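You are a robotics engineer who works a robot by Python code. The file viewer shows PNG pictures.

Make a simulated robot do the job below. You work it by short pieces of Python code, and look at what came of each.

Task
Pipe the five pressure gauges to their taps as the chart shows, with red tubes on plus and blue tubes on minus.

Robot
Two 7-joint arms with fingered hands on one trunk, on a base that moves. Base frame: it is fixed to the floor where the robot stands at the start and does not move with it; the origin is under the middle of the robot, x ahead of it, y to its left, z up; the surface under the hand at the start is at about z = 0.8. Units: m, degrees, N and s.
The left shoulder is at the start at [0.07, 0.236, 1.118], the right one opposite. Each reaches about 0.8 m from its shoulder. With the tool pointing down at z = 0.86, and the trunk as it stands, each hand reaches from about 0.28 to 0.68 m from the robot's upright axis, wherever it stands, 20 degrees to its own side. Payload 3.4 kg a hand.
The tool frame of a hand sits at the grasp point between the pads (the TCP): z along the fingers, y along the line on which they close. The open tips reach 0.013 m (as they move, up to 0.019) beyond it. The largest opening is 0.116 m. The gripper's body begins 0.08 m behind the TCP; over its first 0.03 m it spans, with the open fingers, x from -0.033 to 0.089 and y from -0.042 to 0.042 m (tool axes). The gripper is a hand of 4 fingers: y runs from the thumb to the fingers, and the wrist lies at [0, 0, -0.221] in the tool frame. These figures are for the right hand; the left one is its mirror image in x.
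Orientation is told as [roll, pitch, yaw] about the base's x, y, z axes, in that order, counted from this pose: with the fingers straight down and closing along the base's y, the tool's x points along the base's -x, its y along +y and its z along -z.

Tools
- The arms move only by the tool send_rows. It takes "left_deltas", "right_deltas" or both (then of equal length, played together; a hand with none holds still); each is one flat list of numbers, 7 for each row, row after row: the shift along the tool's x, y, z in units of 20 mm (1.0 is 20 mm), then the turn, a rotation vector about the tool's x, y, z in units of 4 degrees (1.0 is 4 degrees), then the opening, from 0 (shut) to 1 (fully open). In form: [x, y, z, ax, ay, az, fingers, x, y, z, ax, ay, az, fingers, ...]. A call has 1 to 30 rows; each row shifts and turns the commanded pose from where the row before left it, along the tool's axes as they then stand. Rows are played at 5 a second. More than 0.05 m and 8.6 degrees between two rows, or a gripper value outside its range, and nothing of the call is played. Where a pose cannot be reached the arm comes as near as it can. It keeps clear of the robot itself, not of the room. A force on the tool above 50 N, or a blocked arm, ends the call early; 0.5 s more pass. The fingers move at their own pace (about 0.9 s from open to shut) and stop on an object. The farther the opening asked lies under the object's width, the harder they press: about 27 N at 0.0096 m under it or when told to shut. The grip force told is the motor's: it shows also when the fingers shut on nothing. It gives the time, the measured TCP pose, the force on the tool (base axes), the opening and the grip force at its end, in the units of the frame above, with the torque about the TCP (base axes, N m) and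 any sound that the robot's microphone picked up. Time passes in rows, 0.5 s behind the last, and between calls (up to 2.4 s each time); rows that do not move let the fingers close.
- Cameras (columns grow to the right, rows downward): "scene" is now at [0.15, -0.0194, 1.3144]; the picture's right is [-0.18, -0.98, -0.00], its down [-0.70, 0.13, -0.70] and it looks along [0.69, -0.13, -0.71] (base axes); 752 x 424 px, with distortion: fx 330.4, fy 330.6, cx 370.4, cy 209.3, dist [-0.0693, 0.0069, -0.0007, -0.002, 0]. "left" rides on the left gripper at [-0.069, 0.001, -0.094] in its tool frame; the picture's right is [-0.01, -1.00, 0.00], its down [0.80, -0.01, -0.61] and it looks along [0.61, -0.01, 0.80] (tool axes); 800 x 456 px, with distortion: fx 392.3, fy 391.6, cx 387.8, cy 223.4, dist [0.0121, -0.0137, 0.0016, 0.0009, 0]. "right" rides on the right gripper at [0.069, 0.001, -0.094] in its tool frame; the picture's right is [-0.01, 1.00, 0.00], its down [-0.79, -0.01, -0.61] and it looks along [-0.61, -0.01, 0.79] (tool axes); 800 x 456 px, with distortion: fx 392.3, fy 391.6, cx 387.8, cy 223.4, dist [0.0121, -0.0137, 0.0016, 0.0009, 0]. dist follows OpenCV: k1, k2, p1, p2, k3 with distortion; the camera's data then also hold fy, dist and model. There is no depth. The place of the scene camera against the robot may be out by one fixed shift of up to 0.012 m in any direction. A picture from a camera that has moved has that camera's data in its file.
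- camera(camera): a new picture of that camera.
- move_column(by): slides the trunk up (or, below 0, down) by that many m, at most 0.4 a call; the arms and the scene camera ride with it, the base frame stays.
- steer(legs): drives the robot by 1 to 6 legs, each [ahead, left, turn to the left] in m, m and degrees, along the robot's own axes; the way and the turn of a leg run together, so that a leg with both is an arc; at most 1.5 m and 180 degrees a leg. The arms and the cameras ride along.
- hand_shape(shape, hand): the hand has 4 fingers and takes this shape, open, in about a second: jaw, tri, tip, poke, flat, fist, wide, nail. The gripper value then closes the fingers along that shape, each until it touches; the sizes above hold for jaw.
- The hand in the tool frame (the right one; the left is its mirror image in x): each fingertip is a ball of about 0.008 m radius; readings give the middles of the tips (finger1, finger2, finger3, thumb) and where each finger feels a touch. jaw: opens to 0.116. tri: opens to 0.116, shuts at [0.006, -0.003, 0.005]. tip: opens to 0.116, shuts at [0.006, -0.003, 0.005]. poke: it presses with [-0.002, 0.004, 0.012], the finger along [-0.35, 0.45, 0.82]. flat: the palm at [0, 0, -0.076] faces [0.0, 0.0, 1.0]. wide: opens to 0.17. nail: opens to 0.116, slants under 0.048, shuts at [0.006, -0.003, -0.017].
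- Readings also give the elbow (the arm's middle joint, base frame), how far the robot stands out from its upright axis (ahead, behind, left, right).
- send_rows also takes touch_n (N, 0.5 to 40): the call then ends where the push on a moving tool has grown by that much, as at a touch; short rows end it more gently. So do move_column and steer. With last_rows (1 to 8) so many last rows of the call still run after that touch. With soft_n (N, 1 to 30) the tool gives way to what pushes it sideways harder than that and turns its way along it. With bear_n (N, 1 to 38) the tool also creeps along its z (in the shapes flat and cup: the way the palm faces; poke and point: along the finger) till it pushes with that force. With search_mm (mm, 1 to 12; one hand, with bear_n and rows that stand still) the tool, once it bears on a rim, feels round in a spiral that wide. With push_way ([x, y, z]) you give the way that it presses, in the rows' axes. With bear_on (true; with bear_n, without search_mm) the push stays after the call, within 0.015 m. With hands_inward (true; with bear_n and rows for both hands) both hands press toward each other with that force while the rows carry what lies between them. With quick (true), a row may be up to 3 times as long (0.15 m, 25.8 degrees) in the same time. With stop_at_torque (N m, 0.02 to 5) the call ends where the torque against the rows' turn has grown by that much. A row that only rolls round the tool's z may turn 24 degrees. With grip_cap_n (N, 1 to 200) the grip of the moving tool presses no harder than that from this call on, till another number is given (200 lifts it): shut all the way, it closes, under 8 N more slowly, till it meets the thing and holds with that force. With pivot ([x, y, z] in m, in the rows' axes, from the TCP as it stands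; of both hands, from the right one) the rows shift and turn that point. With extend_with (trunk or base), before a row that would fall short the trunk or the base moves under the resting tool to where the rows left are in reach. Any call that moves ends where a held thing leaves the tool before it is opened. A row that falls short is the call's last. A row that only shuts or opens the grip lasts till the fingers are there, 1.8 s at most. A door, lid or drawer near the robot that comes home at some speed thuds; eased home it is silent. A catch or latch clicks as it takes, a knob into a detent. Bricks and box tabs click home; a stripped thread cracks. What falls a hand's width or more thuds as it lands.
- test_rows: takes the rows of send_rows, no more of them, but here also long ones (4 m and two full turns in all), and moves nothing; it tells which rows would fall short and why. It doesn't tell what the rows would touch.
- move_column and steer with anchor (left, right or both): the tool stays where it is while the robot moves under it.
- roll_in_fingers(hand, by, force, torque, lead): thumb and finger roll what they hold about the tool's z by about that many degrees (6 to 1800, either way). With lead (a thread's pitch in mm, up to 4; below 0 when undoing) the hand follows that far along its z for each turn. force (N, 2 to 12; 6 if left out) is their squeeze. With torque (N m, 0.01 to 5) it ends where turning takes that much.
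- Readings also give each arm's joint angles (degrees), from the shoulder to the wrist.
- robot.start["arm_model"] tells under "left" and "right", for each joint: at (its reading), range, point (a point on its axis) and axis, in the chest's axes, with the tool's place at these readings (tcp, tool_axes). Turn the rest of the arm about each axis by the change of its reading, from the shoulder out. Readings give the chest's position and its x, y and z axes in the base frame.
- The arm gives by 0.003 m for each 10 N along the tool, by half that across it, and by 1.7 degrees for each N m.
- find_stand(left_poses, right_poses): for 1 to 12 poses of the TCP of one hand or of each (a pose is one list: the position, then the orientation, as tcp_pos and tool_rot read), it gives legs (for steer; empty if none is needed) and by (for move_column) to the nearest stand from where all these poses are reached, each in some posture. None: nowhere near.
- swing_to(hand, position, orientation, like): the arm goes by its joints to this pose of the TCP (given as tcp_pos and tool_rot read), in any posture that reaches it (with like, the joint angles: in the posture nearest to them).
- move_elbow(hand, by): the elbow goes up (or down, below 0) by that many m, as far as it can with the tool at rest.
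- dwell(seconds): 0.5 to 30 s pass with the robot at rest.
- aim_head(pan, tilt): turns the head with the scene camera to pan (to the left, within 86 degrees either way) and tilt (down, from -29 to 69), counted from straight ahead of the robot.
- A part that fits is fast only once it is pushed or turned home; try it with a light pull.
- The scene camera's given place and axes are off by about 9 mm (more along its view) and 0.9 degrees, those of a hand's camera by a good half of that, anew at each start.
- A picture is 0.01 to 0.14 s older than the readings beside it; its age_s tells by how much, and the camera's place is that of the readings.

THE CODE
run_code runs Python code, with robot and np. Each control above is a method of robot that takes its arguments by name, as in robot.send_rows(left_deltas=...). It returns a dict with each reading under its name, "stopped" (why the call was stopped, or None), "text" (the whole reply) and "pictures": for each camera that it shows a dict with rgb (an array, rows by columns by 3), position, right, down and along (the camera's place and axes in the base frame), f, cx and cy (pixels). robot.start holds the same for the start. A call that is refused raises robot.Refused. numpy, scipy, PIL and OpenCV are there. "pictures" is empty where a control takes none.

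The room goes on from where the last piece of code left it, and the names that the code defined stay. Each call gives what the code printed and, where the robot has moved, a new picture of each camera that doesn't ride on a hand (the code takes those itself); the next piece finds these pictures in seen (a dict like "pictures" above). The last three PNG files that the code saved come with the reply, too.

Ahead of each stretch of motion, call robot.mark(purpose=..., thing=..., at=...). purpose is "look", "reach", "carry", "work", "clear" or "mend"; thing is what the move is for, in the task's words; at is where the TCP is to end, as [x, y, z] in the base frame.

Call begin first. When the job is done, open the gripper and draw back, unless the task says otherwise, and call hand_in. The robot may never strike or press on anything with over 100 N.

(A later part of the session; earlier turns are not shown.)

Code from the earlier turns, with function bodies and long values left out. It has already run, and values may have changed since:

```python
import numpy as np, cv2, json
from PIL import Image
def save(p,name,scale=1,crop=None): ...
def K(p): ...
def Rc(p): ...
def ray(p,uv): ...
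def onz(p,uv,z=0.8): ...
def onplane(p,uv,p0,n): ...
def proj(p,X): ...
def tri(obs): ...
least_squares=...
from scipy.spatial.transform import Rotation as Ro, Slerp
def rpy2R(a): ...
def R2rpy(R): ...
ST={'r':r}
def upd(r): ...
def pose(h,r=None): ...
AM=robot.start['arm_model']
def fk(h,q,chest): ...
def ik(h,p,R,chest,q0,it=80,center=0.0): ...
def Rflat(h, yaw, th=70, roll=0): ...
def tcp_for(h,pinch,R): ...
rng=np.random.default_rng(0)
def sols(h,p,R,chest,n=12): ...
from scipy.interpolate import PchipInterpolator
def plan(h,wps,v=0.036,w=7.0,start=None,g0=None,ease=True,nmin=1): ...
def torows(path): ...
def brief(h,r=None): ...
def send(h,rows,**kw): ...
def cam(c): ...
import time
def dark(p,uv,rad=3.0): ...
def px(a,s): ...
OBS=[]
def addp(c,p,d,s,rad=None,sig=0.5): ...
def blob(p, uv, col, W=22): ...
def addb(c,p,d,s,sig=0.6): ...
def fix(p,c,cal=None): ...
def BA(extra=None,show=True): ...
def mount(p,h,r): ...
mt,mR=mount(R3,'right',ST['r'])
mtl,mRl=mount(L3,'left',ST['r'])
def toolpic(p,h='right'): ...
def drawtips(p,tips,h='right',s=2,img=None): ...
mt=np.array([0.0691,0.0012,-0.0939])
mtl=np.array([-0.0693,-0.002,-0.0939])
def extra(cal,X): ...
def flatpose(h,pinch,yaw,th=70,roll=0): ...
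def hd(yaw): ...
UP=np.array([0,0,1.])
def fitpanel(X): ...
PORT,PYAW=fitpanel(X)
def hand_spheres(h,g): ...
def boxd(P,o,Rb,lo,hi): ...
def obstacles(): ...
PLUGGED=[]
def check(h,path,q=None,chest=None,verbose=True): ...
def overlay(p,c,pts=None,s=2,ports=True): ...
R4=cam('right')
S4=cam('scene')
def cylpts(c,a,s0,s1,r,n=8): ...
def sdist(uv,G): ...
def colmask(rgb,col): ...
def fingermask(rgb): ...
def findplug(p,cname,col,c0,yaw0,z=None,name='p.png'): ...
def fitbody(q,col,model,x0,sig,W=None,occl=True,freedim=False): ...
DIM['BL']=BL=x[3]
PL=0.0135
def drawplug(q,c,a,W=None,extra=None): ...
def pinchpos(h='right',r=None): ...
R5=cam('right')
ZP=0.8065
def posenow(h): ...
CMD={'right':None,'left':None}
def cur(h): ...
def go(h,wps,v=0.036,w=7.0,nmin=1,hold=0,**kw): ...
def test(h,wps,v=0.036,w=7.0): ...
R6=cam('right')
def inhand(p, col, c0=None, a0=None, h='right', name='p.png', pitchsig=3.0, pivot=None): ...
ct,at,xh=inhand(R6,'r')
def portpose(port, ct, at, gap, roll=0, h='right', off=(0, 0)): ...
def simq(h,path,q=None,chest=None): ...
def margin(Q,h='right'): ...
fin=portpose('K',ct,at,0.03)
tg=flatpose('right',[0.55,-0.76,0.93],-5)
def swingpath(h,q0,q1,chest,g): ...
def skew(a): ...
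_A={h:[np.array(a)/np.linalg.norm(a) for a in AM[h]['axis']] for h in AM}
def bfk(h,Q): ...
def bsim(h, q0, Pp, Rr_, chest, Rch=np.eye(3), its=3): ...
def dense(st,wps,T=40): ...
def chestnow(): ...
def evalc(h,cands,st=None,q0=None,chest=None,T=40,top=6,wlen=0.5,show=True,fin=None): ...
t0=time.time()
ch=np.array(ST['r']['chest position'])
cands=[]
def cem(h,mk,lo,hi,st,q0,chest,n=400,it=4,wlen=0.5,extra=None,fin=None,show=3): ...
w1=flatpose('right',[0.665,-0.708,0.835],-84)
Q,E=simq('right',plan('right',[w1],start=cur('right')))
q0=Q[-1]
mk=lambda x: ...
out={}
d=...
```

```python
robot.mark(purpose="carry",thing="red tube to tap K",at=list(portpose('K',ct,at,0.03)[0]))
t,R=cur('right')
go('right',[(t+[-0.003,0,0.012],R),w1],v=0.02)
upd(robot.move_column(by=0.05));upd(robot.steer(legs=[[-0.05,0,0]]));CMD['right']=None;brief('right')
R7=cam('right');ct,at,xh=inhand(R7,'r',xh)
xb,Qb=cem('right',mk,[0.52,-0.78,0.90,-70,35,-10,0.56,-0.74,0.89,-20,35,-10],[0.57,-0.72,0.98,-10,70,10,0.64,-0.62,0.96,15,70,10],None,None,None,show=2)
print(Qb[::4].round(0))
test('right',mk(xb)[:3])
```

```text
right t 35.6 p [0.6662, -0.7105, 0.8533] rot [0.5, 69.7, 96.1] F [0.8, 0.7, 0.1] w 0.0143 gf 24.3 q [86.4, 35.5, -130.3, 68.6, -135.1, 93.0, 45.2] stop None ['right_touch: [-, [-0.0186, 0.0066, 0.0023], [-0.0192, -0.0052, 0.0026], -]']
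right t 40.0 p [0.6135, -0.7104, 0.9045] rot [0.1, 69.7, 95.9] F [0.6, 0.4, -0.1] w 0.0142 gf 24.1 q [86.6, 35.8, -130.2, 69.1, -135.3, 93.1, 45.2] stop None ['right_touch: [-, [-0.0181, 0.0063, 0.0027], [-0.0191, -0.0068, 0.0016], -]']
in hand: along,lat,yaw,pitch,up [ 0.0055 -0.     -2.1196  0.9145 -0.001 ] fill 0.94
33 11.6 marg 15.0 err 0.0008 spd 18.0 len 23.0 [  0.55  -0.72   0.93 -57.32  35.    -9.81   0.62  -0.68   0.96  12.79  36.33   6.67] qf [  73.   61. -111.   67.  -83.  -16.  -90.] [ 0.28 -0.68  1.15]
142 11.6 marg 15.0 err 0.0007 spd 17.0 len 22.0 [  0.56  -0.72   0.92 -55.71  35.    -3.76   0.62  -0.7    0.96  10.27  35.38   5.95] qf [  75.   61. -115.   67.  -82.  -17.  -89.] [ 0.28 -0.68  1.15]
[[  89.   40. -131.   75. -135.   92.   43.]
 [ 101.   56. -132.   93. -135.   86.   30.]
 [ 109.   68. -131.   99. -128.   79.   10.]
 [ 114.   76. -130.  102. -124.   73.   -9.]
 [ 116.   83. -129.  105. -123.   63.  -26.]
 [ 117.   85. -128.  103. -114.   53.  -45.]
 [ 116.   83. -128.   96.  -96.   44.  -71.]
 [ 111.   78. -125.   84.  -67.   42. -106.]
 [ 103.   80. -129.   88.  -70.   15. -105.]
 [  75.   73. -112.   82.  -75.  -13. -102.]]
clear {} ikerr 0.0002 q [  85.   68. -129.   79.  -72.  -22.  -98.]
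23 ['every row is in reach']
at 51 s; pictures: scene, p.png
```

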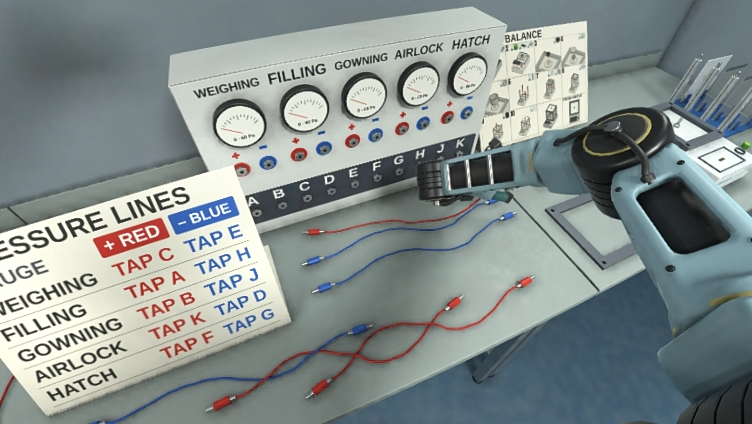

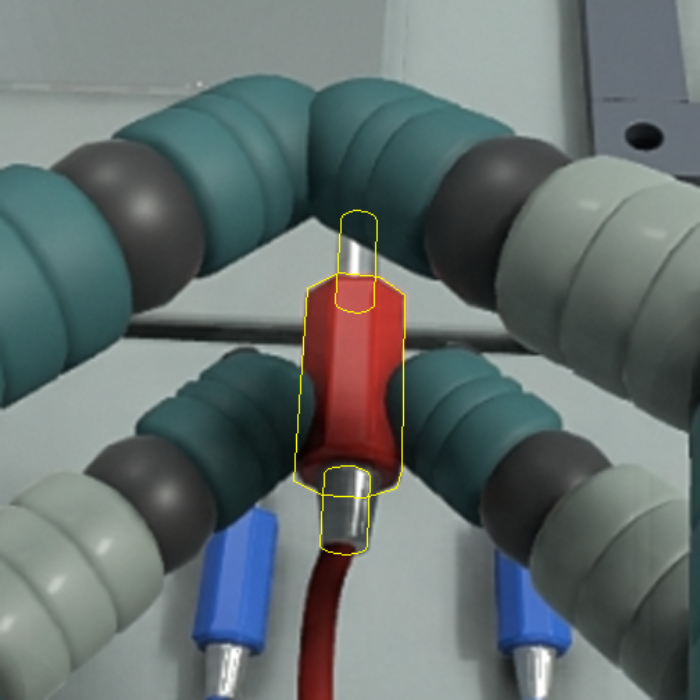

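```python
go('right',mk(xb)[:3])
R8=cam('right');S8=cam('scene')
Image.fromarray(overlay(R8,'right')).save('r.png');save(S8,'s.png',2)
ct,at,xh=inhand(R8,'r',xh);print(CMD['right'][0],posenow('right')[0],R2rpy(CMD['right'][1]),R2rpy(posenow('right')[1]))
```

```text
right t 59.4 p [0.6893, -0.6739, 0.8935] rot [-0.6, 68.7, -175.7] F [0.3, 0.2, -0.7] w 0.0142 gf 23.4 q [78.2, 70.1, -119.2, 79.8, -74.1, -19.5, -100.1] stop None ['right_touch: [-, [-0.0184, 0.0071, 0.0031], [-0.0196, -0.0064, 0.001], -]']
in hand: along,lat,yaw,pitch,up [ 0.0058 -0.0002 -0.4961  4.6622 -0.0011] fill 0.96
[ 0.691  -0.672   0.8937] [ 0.6877 -0.6714  0.8934] [  -0.0474   69.0855 -175.5736] [  -1.0438   68.8776 -176.2241]
at 63 s; pictures: scene, r.png, s.png, p.png
```

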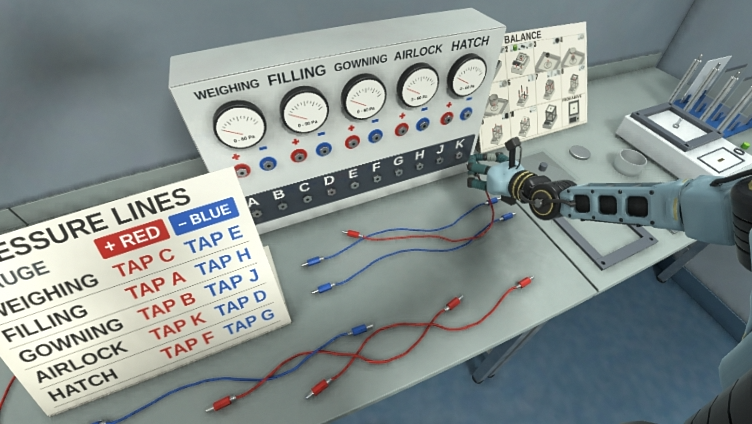

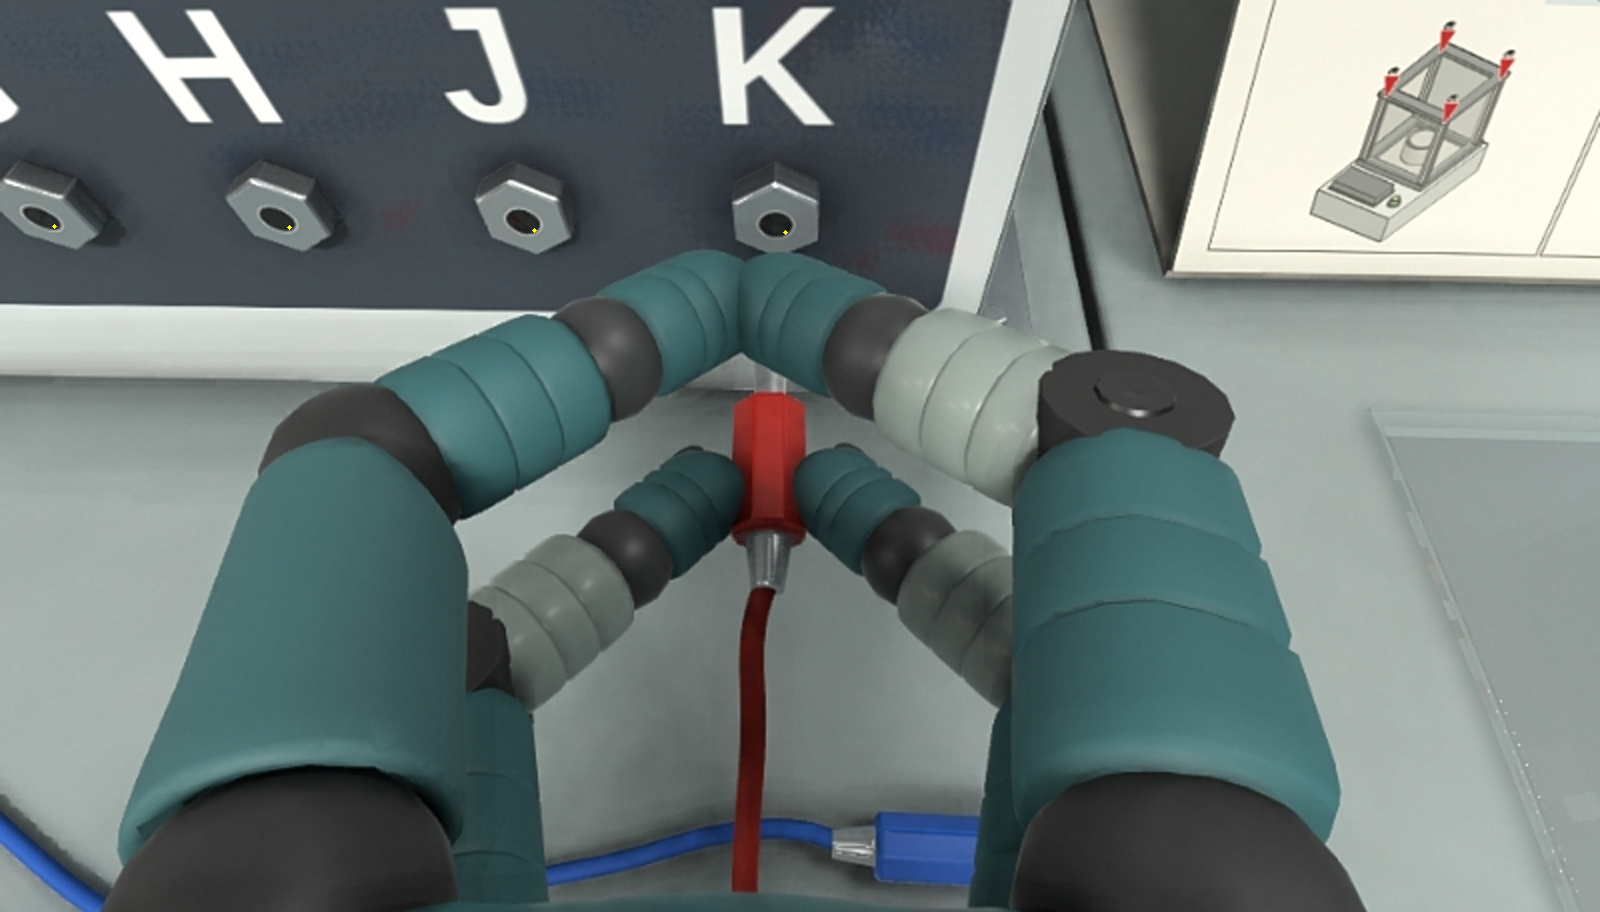

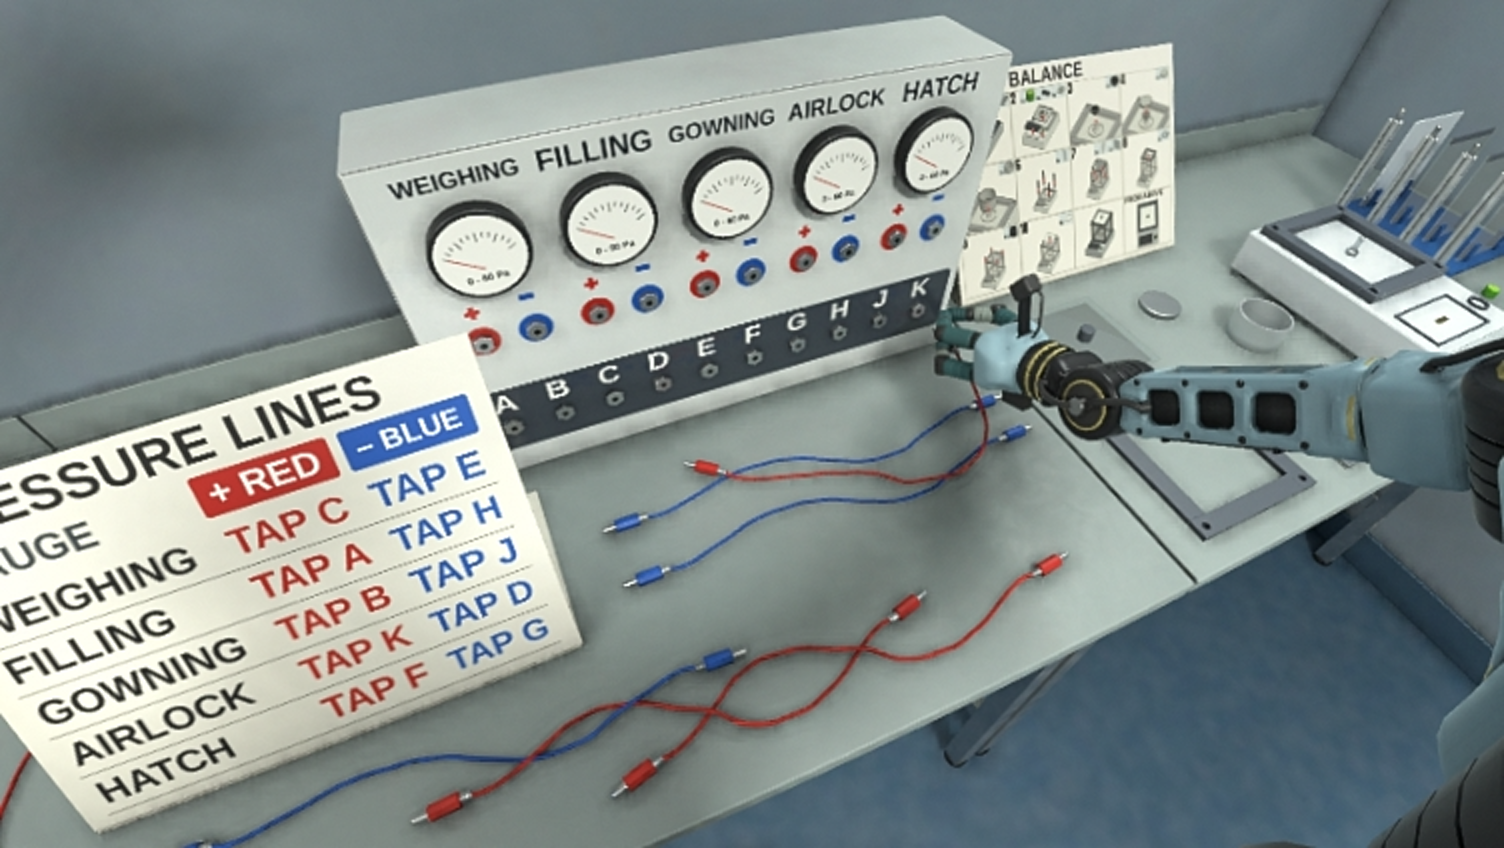

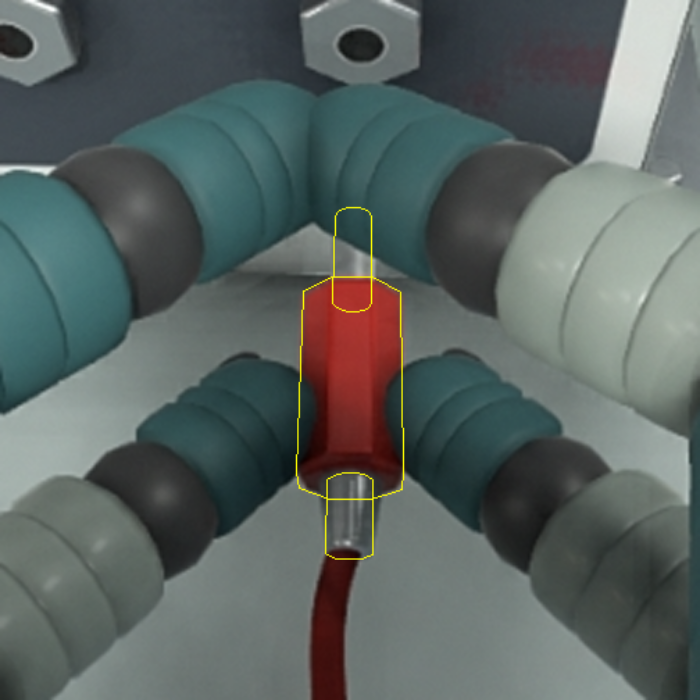

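```python
def hole(q,Xw,search=0.005):
    u=proj(q,Xw)[0];c=(Xw-q['position'])@Rc(q);pr=q['f']/c[2];W=int(pr*0.016)+3;H_,W_=q['rgb'].shape[:2]
    if c[2]<0.03 or not(pr*.006<u[0]<W_-pr*.006 and pr*.006<u[1]<H_-pr*.006): return None
    # rectify onto the nut's face, then match a dark disc inside a bright ring
    n=61;s=0.0004;gy=(np.arange(n)-n//2)*s;U=hd(PYAW-90)
    G=(Xw+gy[None,:,None]*U-gy[:,None,None]*UP).reshape(-1,3);m=proj(q,G).reshape(n,n,2).astype(np.float32)
    rgb=cv2.remap(q['rgb'],m[...,0],m[...,1],cv2.INTER_LINEAR,borderMode=cv2.BORDER_REPLICATE);g=cv2.cvtColor(rgb,cv2.COLOR_RGB2GRAY).astype(np.float32)
    k=np.hypot(*np.meshgrid(np.arange(-15,16)*s,np.arange(-15,16)*s));T=np.clip((k-0.003)/0.0006+.5,0,1).astype(np.float32);M=(k<0.0058).astype(np.float32)
    sc=cv2.matchTemplate(g,T,cv2.TM_CCOEFF_NORMED,mask=M);sc[~np.isfinite(sc)]=0
    yy,xx=np.mgrid[-15:16,-15:16];sc[np.hypot(xx,yy)*s>search]=0
    i,j=np.unravel_index(sc.argmax(),sc.shape)
    if sc[i,j]<0.72 or min(i,j)<1 or max(i,j)>29: return None
    pb=lambda a,b,c_:0.5*(a-c_)/(a-2*b+c_)
    di=pb(sc[i-1,j],sc[i,j],sc[i+1,j]);dj=pb(sc[i,j-1],sc[i,j],sc[i,j+1])
    return proj(q,Xw+(j+dj-15)*s*U-(i+di-15)*s*UP)[0],round(float(sc[i,j]),2)
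def seeports(p,cname='right',skip=()):
    q=fix(p,cname);out={}
    for n,x in PORT.items():
        if n in PLUGGED or n in skip: continue
        c=(x-q['position'])@Rc(q)
        if c[2]<0.03 or abs(c[0]/c[2])>1.3 or abs(c[1]/c[2])>0.8: continue
        o=hole(q,x)
        if o: out[n]=o
    return out
for i in range(3):
    p=cam('right');print(p['position'],p['along'],{k:(v[0].round(1),v[1]) for k,v in seeports(p).items()})
print(R8['position'],{k:(v[0].round(1),v[1]) for k,v in seeports(R8).items()})
for n,o in seeports(R8).items(): OBS.append(('right',R8,n,o[0],0.4))
OBS.append(('right',R6,'K',px((38,377),2),2.0))
for p_ in (S4,S8):
    q=fix(p_,'scene')
    for n in PORT:
        if p_ is S4 and n in 'GHJK': continue
        OBS.append(('scene',p_,n,dark(p_,proj(q,PORT[n])[0],1.5),0.5))
q=fix(R4,'right');OBS.append(('right',R4,'paR',proj(q,[0.6919,-0.7045,0.808])[0],0.6))
q=fix(R5,'right');OBS.append(('right',R5,'paR',proj(q,[0.6915,-0.7031,0.808])[0],0.8))
extra0=extra
def extra(cal,X): return np.r_[extra0(cal,X),[(X[n][2]-0.8065)/0.0012 for n in ('paR','paL','pcL','pdR','peR','pfL')]]
X=BA(extra,show=False);PORT,PYAW=fitpanel(X);print({n:X[n] for n in 'GHJK'},X['paR'])
```

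```text
[ 0.6254 -0.6784  0.9917] [ 0.5175  0.0526 -0.8541] {'G': (array([ 20.4, 108.7]), 0.93), 'H': (array([138.2, 109.2]), 0.93), 'J': (array([261. , 110.4]), 0.91), 'K': (array([387.2, 112. ]), 0.9)}
[ 0.6254 -0.6784  0.9917] [ 0.5175  0.0526 -0.8541] {'G': (array([ 20.4, 108.7]), 0.93), 'H': (array([138.2, 109.2]), 0.93), 'J': (array([261. , 110.4]), 0.91), 'K': (array([387.3, 112.1]), 0.9)}
[ 0.6254 -0.6784  0.9917] [ 0.5175  0.0526 -0.8541] {'G': (array([ 20.4, 108.7]), 0.93), 'H': (array([138.2, 109.2]), 0.93), 'J': (array([261. , 110.4]), 0.91), 'K': (array([387.2, 112.1]), 0.9)}
[ 0.6255 -0.6784  0.9917] {'G': (array([ 20.5, 108.7]), 0.93), 'H': (array([138.3, 109.2]), 0.93), 'J': (array([261.1, 110.5]), 0.91), 'K': (array([387.4, 112.1]), 0.9)}
scene [-0.9707 -1.4725 10.0399] [-1.1364 -0.7189  0.108 ]
right [ 2.0823  1.2564 -4.4398] [-0.4647 -0.4103  0.0802]
left [-4.3856 -1.3674  0.8247] [ 0.1224 -0.1141 -0.4273]
rms 0.3055341068817354 []
[ 0.7285 -0.1734  0.8744  2.4019  0.1154  1.0013] 0.002768163010924529
{'G': array([ 0.7423, -0.5036,  0.8748]), 'H': array([ 0.7444, -0.5584,  0.8751]), 'J': array([ 0.7465, -0.6132,  0.8754]), 'K': array([ 0.7475, -0.668 ,  0.8768])} [ 0.6915 -0.7049  0.8069]
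at 65 s; pictures: none, as the robot has not moved
```

```python
def locate(p,h='right',skip=(),verbose=True):
    """true tool pose from the holes seen in a hand picture"""
    ob=seeports(p,h,skip);t0_,Rm=(mt,mR) if h=='right' else (mtl,mRl)
    Rt=Rc(p)@Rm.T;t=p['position']-Rt@t0_;q0_=fix(p,h)
    if not ob: print('no holes seen');return t,Rt
    ns=list(ob);U=np.array([ob[n][0] for n in ns]);Xw=np.array([PORT[n] for n in ns])
    def f(x):
        q=dict(q0_);D=Ro.from_rotvec(x[3:]*0.002).as_matrix();q['position']=t+x[:3]*0.0012+D@(q0_['position']-t);q['right'],q['down'],q['along']=(D@Rc(q0_)).T
        return np.r_[((proj(q,Xw)-U)/0.5).ravel(),x]
    s=least_squares(f,np.zeros(6),loss='soft_l1',f_scale=2);x=s.x
    if verbose: print('locate',ns,'shift mm',(x[:3]*1.2).round(1),'rot',np.degrees(x[3:]*0.002).round(2),'res px',np.abs(s.fun[:-6]).max().round(1)*0.5)
    return t+x[:3]*0.0012,Ro.from_rotvec(x[3:]*0.002).as_matrix()@Rt
def tiperr(port,t,R,ct,at):
    tip=t+R@(ct+at*(BL+PL));d=tip-PORT[port];a=R@at
    return np.array([-d@hd(PYAW),d@hd(PYAW+90),d[2]])*1000,np.degrees([np.arcsin(a@hd(PYAW+90)),np.arcsin(a[2])])
def corrected(target,true,h='right'):
    tc,Rcm=cur(h);return tc+(target[0]-true[0]),target[1]@true[1].T@Rcm
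R8=cam('right');ct,at,xh=inhand(R8,'r',[0.0055,0,-0.5,0.7,-0.001],pitchsig=0.05)
tr=locate(R8);print(tiperr('K',*tr,ct,at))
robot.mark(purpose="carry",thing="red tube to tap K",at=list(portpose('K',ct,at,0.004)[0]))
go('right',[corrected(portpose('K',ct,at,0.004),tr)],v=0.012)
R9=cam('right');tr=locate(R9);print(tiperr('K',*tr,ct,at))
Image.fromarray(overlay(R9,'right')).save('r.png');S9=cam('scene');save(S9,'s.png',8,(410,120,560,220))
```

```text
in hand: along,lat,yaw,pitch,up [ 0.0059 -0.0003 -0.3467  0.712  -0.0009] fill 0.96
locate ['G', 'H', 'J', 'K'] shift mm [-0.4 -1.   0.1] rot [ 0.05  0.   -0.  ] res px 0.25
(array([34.5743, -0.4119, -0.6808]), array([ 1.9993, -0.4106]))
right t 69.0 p [0.7212, -0.6699, 0.894] rot [0.8, 69.2, -176.6] F [0.6, 1.0, -0.6] w 0.0142 gf 23.9 q [77.5, 63.8, -118.0, 73.3, -66.6, -19.0, -104.3] stop None ['right_touch: [-, [-0.0191, 0.0075, 0.0032], [-0.0191, -0.0057, 0.002], -]']
locate ['H'] shift mm [0.  0.1 0.1] rot [ 0. -0. -0.] res px 0.0
(array([1.4244, 0.3493, 0.867 ]), array([-0.1793,  0.2182]))
at 71 s; pictures: scene, p.png, r.png, s.png
```

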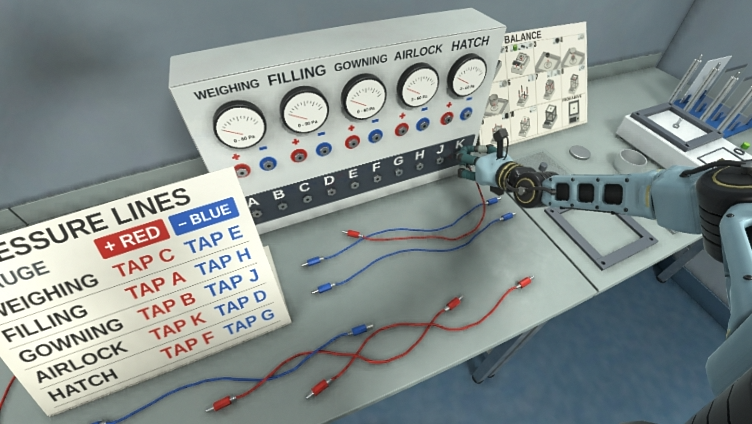

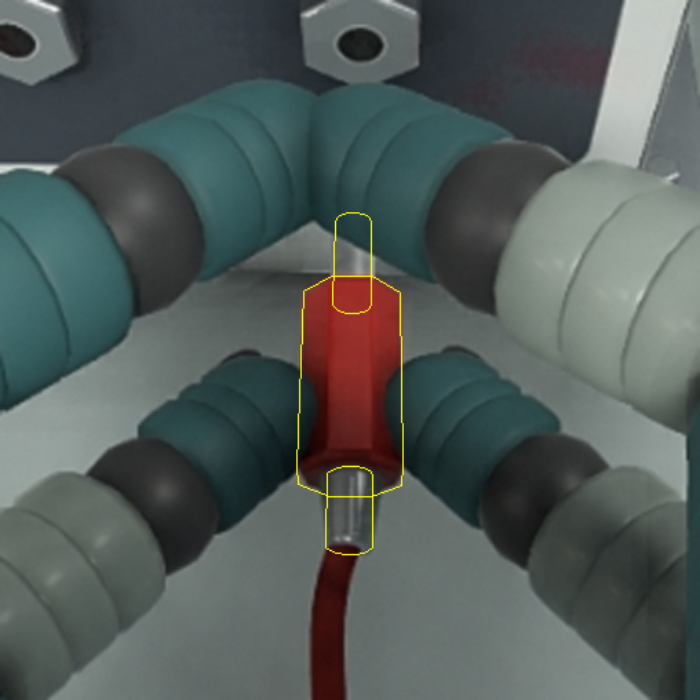

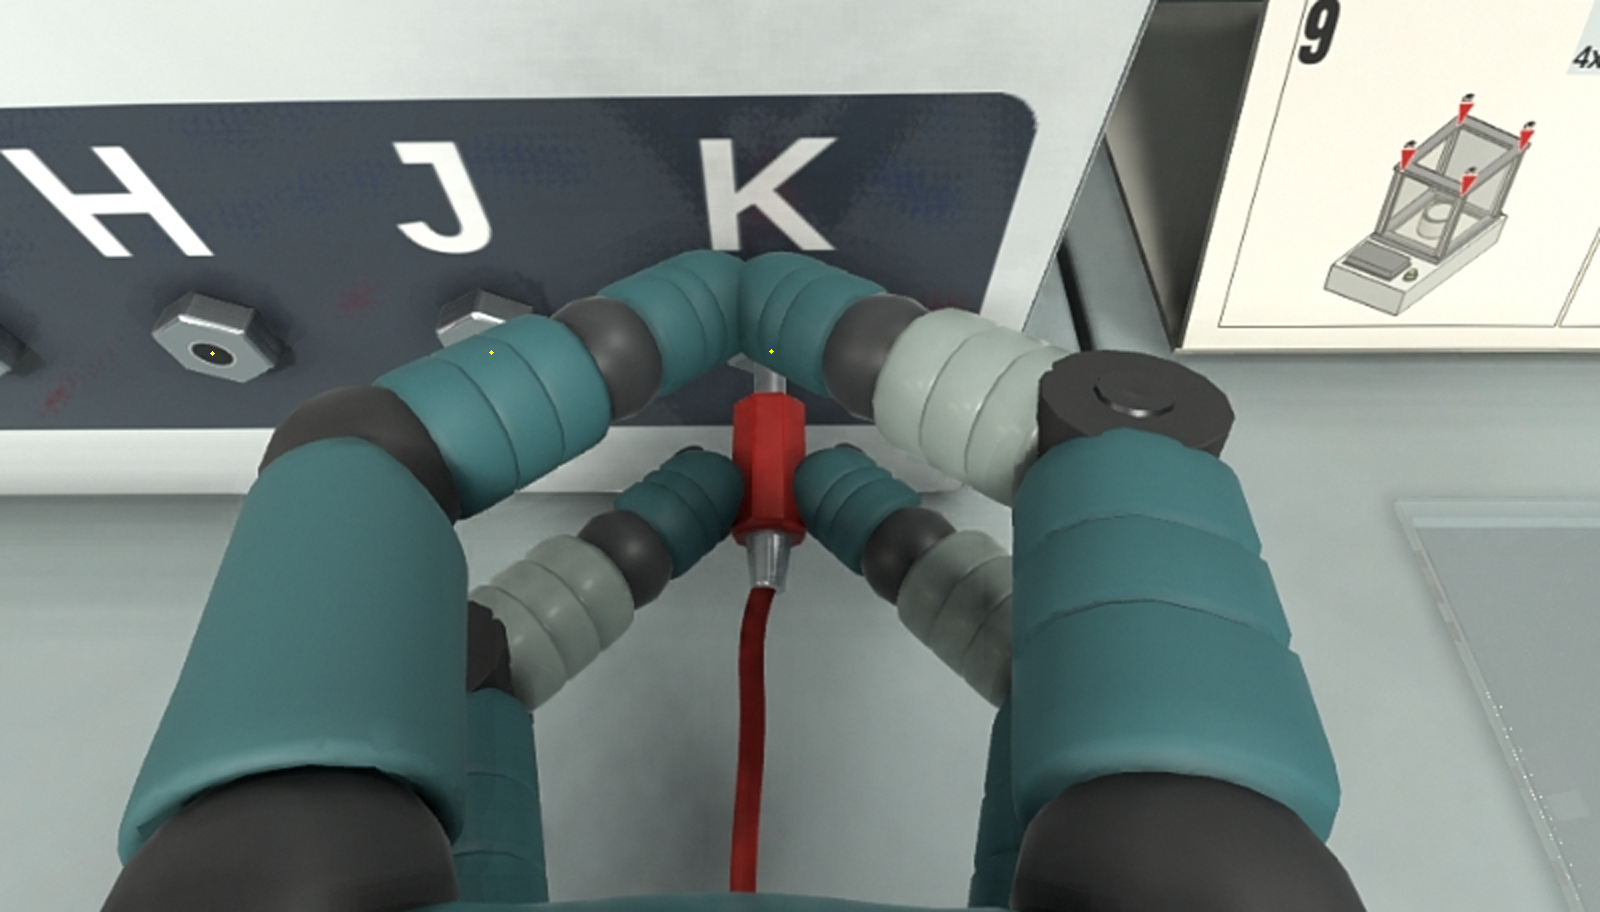

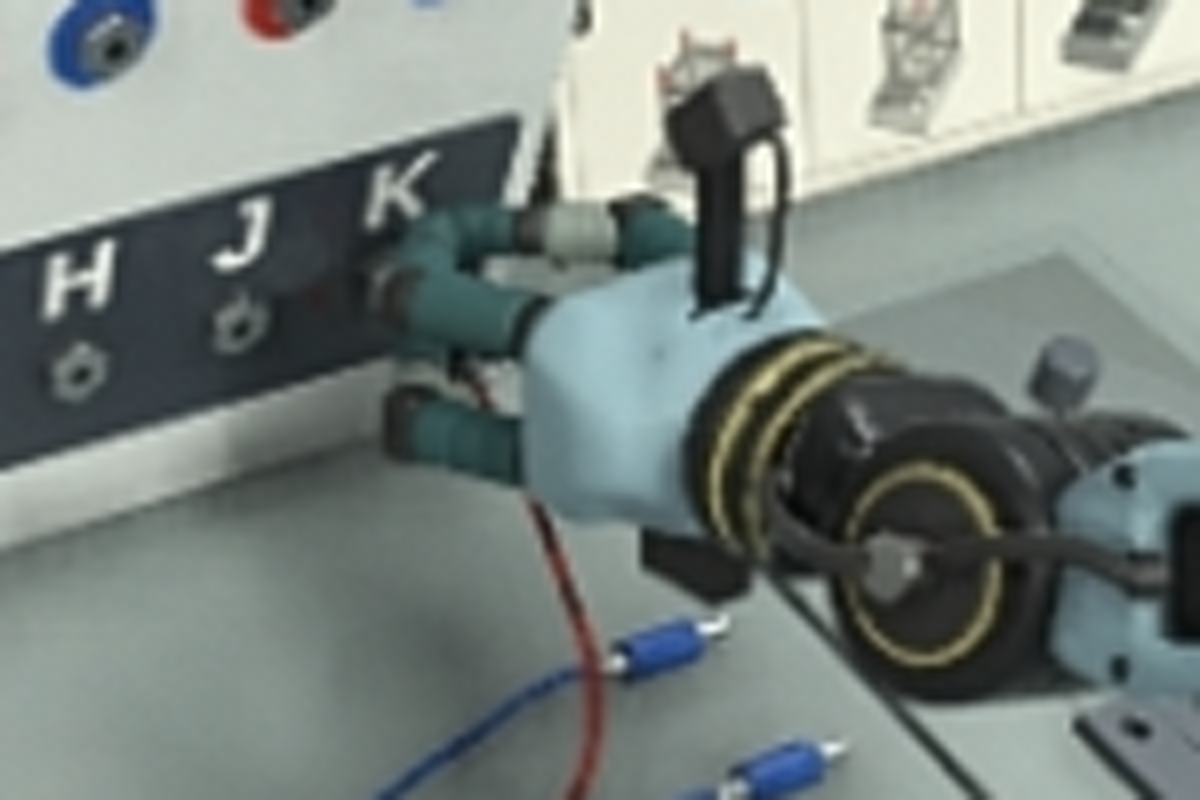

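```python
def ftxt():
    r=ST['r'];return [l for l in r['text'].split('\n') if not any(l.startswith(k) for k in ('left_','right_','time_s','trunk','robot x','stands','chest','head','right joints','left joints'))]
def state(port,col=None,h='right'):
    global ct,at,xh
    p=cam(h)
    if col: ct,at,xh=inhand(p,col,xh,h=h,pitchsig=0.05)
    tr=locate(p,h,skip=(port,));e=tiperr(port,*tr,ct,at);print('gap,lat,up',e[0].round(1),'ang',e[1].round(1),'F',ST['r'][h+'_contact_force'],'T',ST['r'][h+'_wrist_torque']);return p,tr,e[0]
robot.mark(purpose="work",thing="red tube into tap K",at=list(portpose('K',ct,at,-0.0135)[0]))
t,R=cur('right');n=hd(PYAW)
go('right',[(t+n*0.001+[0,-0.0002,-0.0005],R),(t+n*0.016+[0,-0.0002,-0.0005],R)],v=0.002,touch_n=4)
print(ftxt());p,tr,e=state('K','r');Image.fromarray(overlay(p,'right')[200:700,400:1200]).save('r.png')
```

```text
right t 73.1 p [0.7263, -0.6696, 0.8926] rot [0.9, 69.2, -176.7] F [0.3, 0.1, 0.0] w 0.0143 gf 24.0 q [76.9, 62.4, -117.4, 71.3, -67.7, -18.7, -102.7] stop stopped in row 7 (right hand): the force on the tool changed by as much as was asked; the commanded pose now lies on the row's line, as far along as the tool got ['right_touch: [-, [-0.019, 0.008, 0.0031], [-0.019, -0.0064, 0.0015], -]', "stopped in row 7 (right hand): the force on the tool changed by as much as was asked; the commanded pose now lies on the row's line, as far along as the tool got"]
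["stopped in row 7 (right hand): the force on the tool changed by as much as was asked; the commanded pose now lies on the row's line, as far along as the tool got"]
in hand: along,lat,yaw,pitch,up [ 0.006  -0.0003 -0.541   0.7271 -0.0008] fill 0.97
locate ['H'] shift mm [0.  0.3 0.3] rot [ 0.01 -0.    0.  ] res px 0.0
gap,lat,up [-5.   0.5 -0.7] ang [-0.4  0.1] F [0.3, 0.1, 0.0] T [-0.01, -0.05, -0.01]
at 74 s; pictures: scene, p.png, r.png
```

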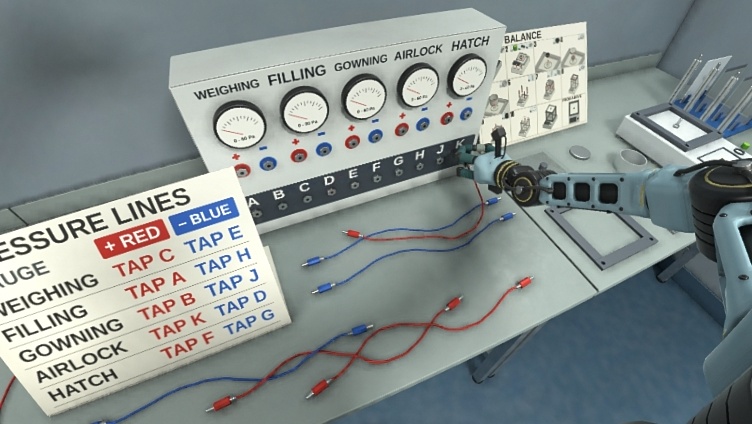

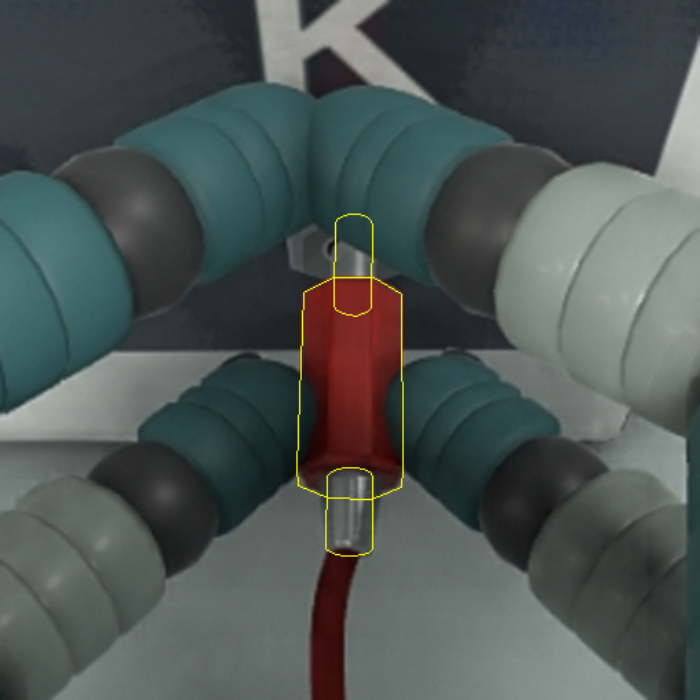

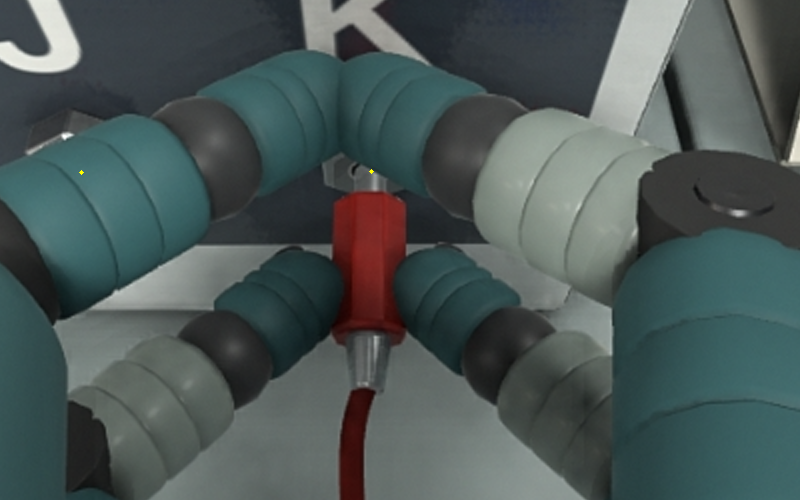

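```python
t,R=cur('right')
go('right',[(t+n*0.015,R)],v=0.002,touch_n=20)
print(ftxt());p,tr,e=state('K','r');print(ST['r']['right_fingertips']);Image.fromarray(overlay(p,'right')[200:700,400:1200]).save('r.png')
```

```text
right t 78.5 p [0.736, -0.6708, 0.8936] rot [0.9, 68.6, -176.7] F [-13.4, 1.1, 2.1] w 0.0143 gf 24.1 q [76.4, 59.9, -116.5, 67.3, -70.5, -16.7, -98.9] stop None ['right_touch: [-, [-0.0187, 0.0065, 0.0024], [-0.0194, -0.0057, 0.0027], -]']
['heard: snap']
in hand: along,lat,yaw,pitch,up [ 0.0051 -0.0003  0.0822  0.7428 -0.0006] fill 0.97
locate ['H'] shift mm [-0.5  0.3 -0. ] rot [0.   0.   0.01] res px 0.05
gap,lat,up [-13.3   0.3   0. ] ang [ 0.2 -0.4] F [-13.4, 1.1, 2.1] T [0.02, 0.25, 0.0]
[[0.0182, 0.0023, 0.0001], [-0.0189, 0.0108, 0.0016], [-0.0195, -0.0118, 0.0019], [0.0188, -0.0071, 0.001]]
at 79 s; pictures: scene, p.png, r.png
```

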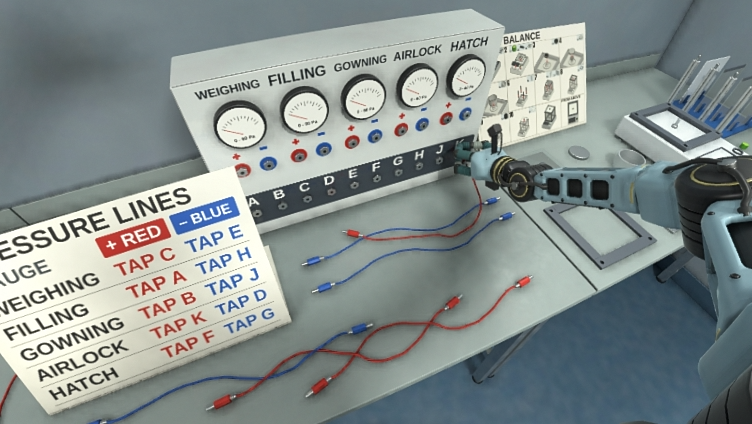

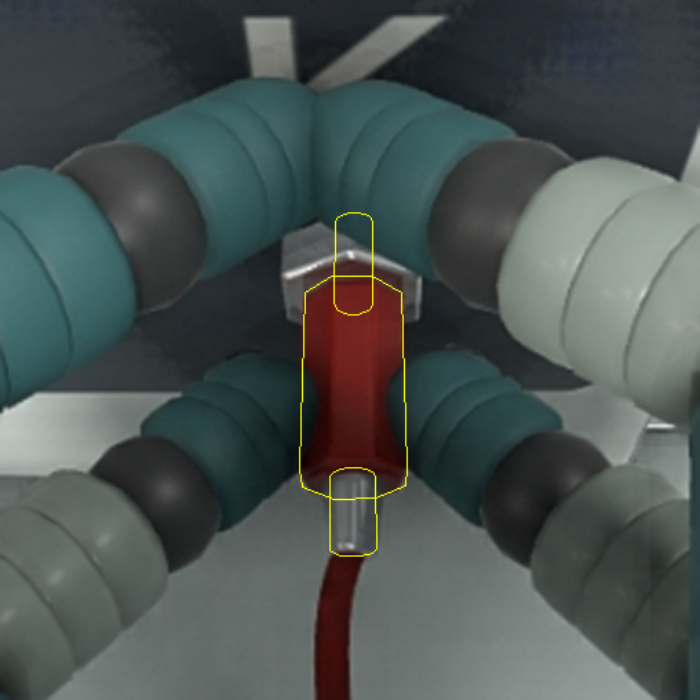

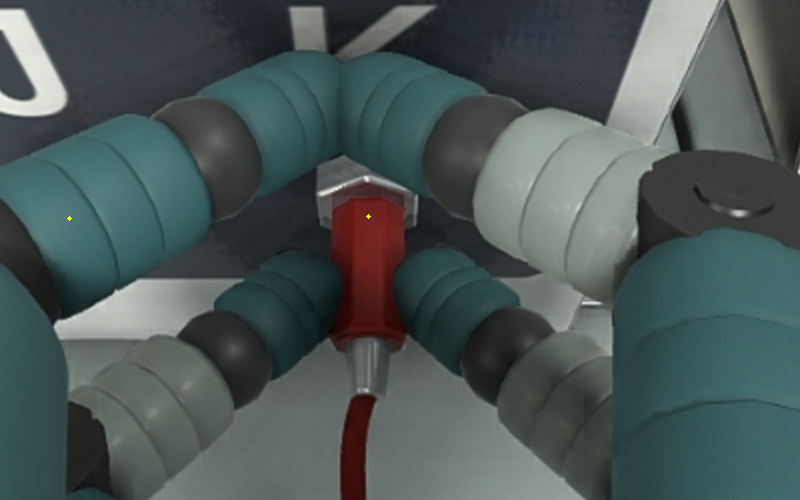

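```python
t,R=cur('right')
go('right',[(t-n*0.0065,R)],v=0.0033,hold=2)
print(ftxt());p,tr,e=state('K','r')
```

```text
right t 82.1 p [0.7361, -0.6691, 0.8942] rot [0.3, 69.3, -177.2] F [-1.1, -2.4, -0.3] w 0.0143 gf 24.0 q [76.4, 61.0, -116.5, 69.1, -69.1, -17.9, -100.8] stop None ['right_touch: [-, [-0.0192, 0.0067, 0.003], [-0.0197, -0.0065, 0.0024], -]']
[]
in hand: along,lat,yaw,pitch,up [ 0.0055 -0.0003 -0.7449  0.7528 -0.0006] fill 0.96
locate ['H'] shift mm [ 0.5 -0.1  0.2] rot [ 0.   -0.   -0.01] res px 0.05
gap,lat,up [-12.9   0.6   1. ] ang [-0.7  0.4] F [-1.1, -2.4, -0.3] T [-0.04, 0.01, -0.01]
at 83 s; pictures: scene, p.png
```

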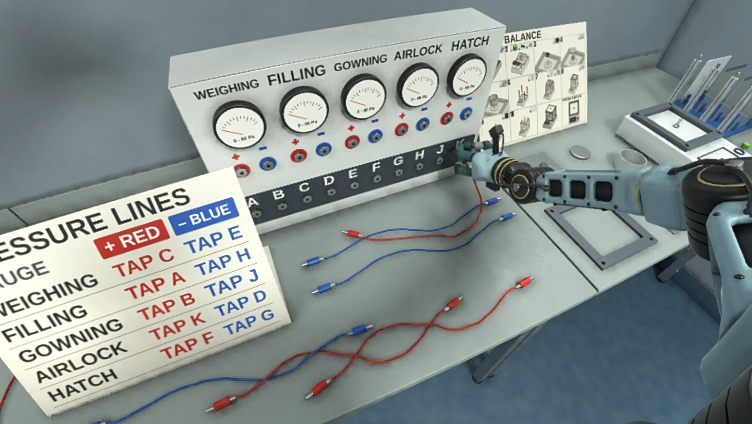

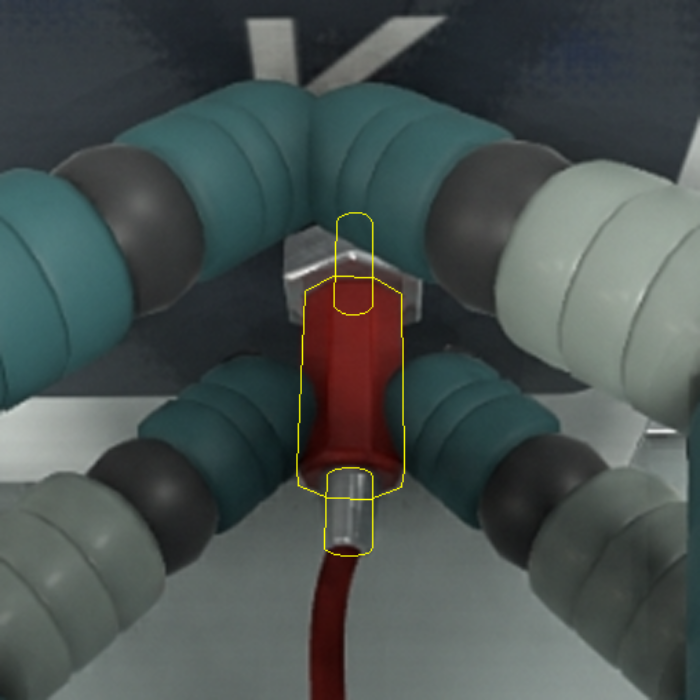

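```python
t,R=cur('right')
go('right',[(t-n*0.0025,R)],v=0.0025,hold=2)
print(ftxt());p,tr,e=state('K','r')
```

```text
right t 85.5 p [0.7356, -0.669, 0.8941] rot [0.3, 69.4, -177.3] F [3.5, -1.7, 0.4] w 0.0142 gf 23.8 q [76.3, 61.2, -116.4, 69.3, -69.3, -18.3, -100.7] stop None ['right_touch: [-, [-0.0191, 0.0067, 0.0034], [-0.0194, -0.006, 0.0018], -]']
[]
in hand: along,lat,yaw,pitch,up [ 0.006  -0.0004 -0.8068  0.7665 -0.0005] fill 0.97
locate ['H'] shift mm [ 0.7 -0.7 -0.3] rot [-0.01 -0.   -0.01] res px 0.05
gap,lat,up [-13.    0.4   1.3] ang [-0.6  0.5] F [3.5, -1.7, 0.4] T [-0.03, -0.03, -0.06]
at 86 s; pictures: scene, p.png
```

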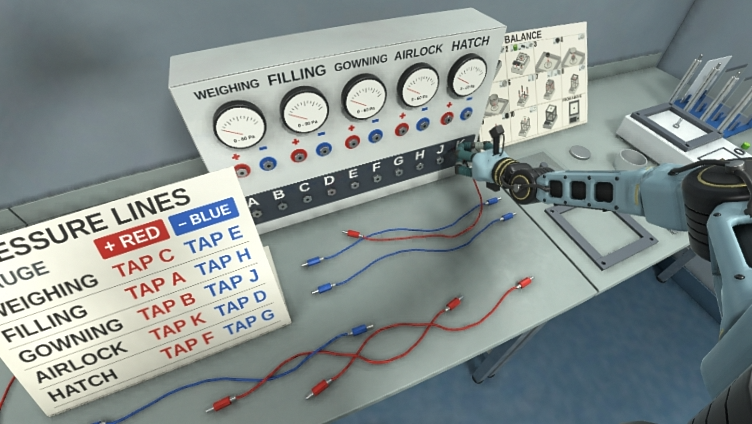

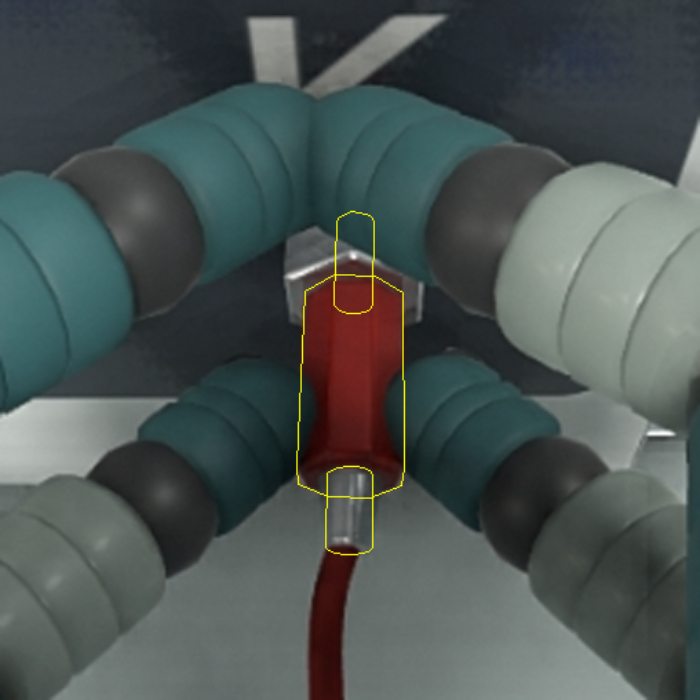

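```python
PLUGGED.append('K')
cB,yB=findplug(S9,'scene','b',onz(fix(S9,'scene'),px((990,400),2),ZP),-88,name='p.png')
cC,yC=findplug(S9,'scene','b',onz(fix(S9,'scene'),px((1015,434),2),ZP),-88,name='q.png')
def retreat(h='right',back=0.035,up=0.02,g=0.22):
    t,R=cur(h);n=hd(PYAW);upv=R@(Rflat(h,0,70).T@UP)
    return [(t+n*0.0003,R,g),(t-n*0.008+upv*0.008,R,g),(t-n*back+upv*up,R,0.26)]
ch,_=chestnow()
pre=flatpose('right',cB-0.03*hd(yB)+0.10*UP,yB)
mk=lambda x:retreat()[1:]+[flatpose('right',x[:3],*x[3:6]),pre]
rt=retreat()
mk=lambda x:rt[1:]+[flatpose('right',x[:3],*x[3:6]),pre]
xb,Qb=cem('right',mk,[0.58,-0.72,0.92,-60,55,-5],[0.68,-0.62,0.98,-20,80,5],None,None,None,n=200,it=3)
print(Qb[::4].round(0))
Q,E=simq('right',plan('right',[flatpose('right',cB+[0,0,0.002],yB)],start=(pre[0]-0.05*UP,pre[1])),Qb[-1],ch-0.05*UP);print(Q[-1].round(0),E.max())
```

```text
plug [ 0.6363 -0.7091  0.8065] -87.1 fill 0.87
plug [ 0.5812 -0.714   0.8065] -84.2 fill 0.83
99 8.5 marg 15.0 err 0.0 spd 22.0 len 14.0 [  0.68  -0.72   0.96 -20.    74.04   3.16] qf [  79.   32. -113.   60.   37. -100. -143.] [ 0.38 -0.57  1.15]
106 8.5 marg 15.0 err 0.0 spd 21.0 len 14.0 [  0.68  -0.71   0.97 -20.07  75.54   5.  ] qf [  78.   32. -112.   60.   36. -100. -144.] [ 0.38 -0.57  1.15]
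107 8.5 marg 15.0 err 0.0 spd 22.0 len 14.0 [  0.68  -0.72   0.98 -21.21  75.03   3.57] qf [  79.   32. -113.   60.   37. -100. -143.] [ 0.38 -0.57  1.15]
[[  77.   64. -117.   73.  -66.  -18. -105.]
 [  84.   72. -122.   87.  -46.  -22. -125.]
 [  92.   76. -125.   93.  -26.  -29. -141.]
 [  95.   76. -126.   96.  -15.  -39. -147.]
 [  95.   73. -126.   98.   -5.  -52. -151.]
 [  95.   68. -125.   98.    3.  -64. -151.]
 [  93.   61. -123.   95.   11.  -75. -150.]
 [  90.   55. -121.   90.   19.  -84. -148.]
 [  87.   47. -118.   82.   26.  -92. -146.]
 [  83.   39. -115.   71.   32.  -97. -144.]]
[  72.   29. -114.   47.   36.  -91. -143.] 1.7266493572104385e-05
at 86 s; pictures: p.png, q.png
```

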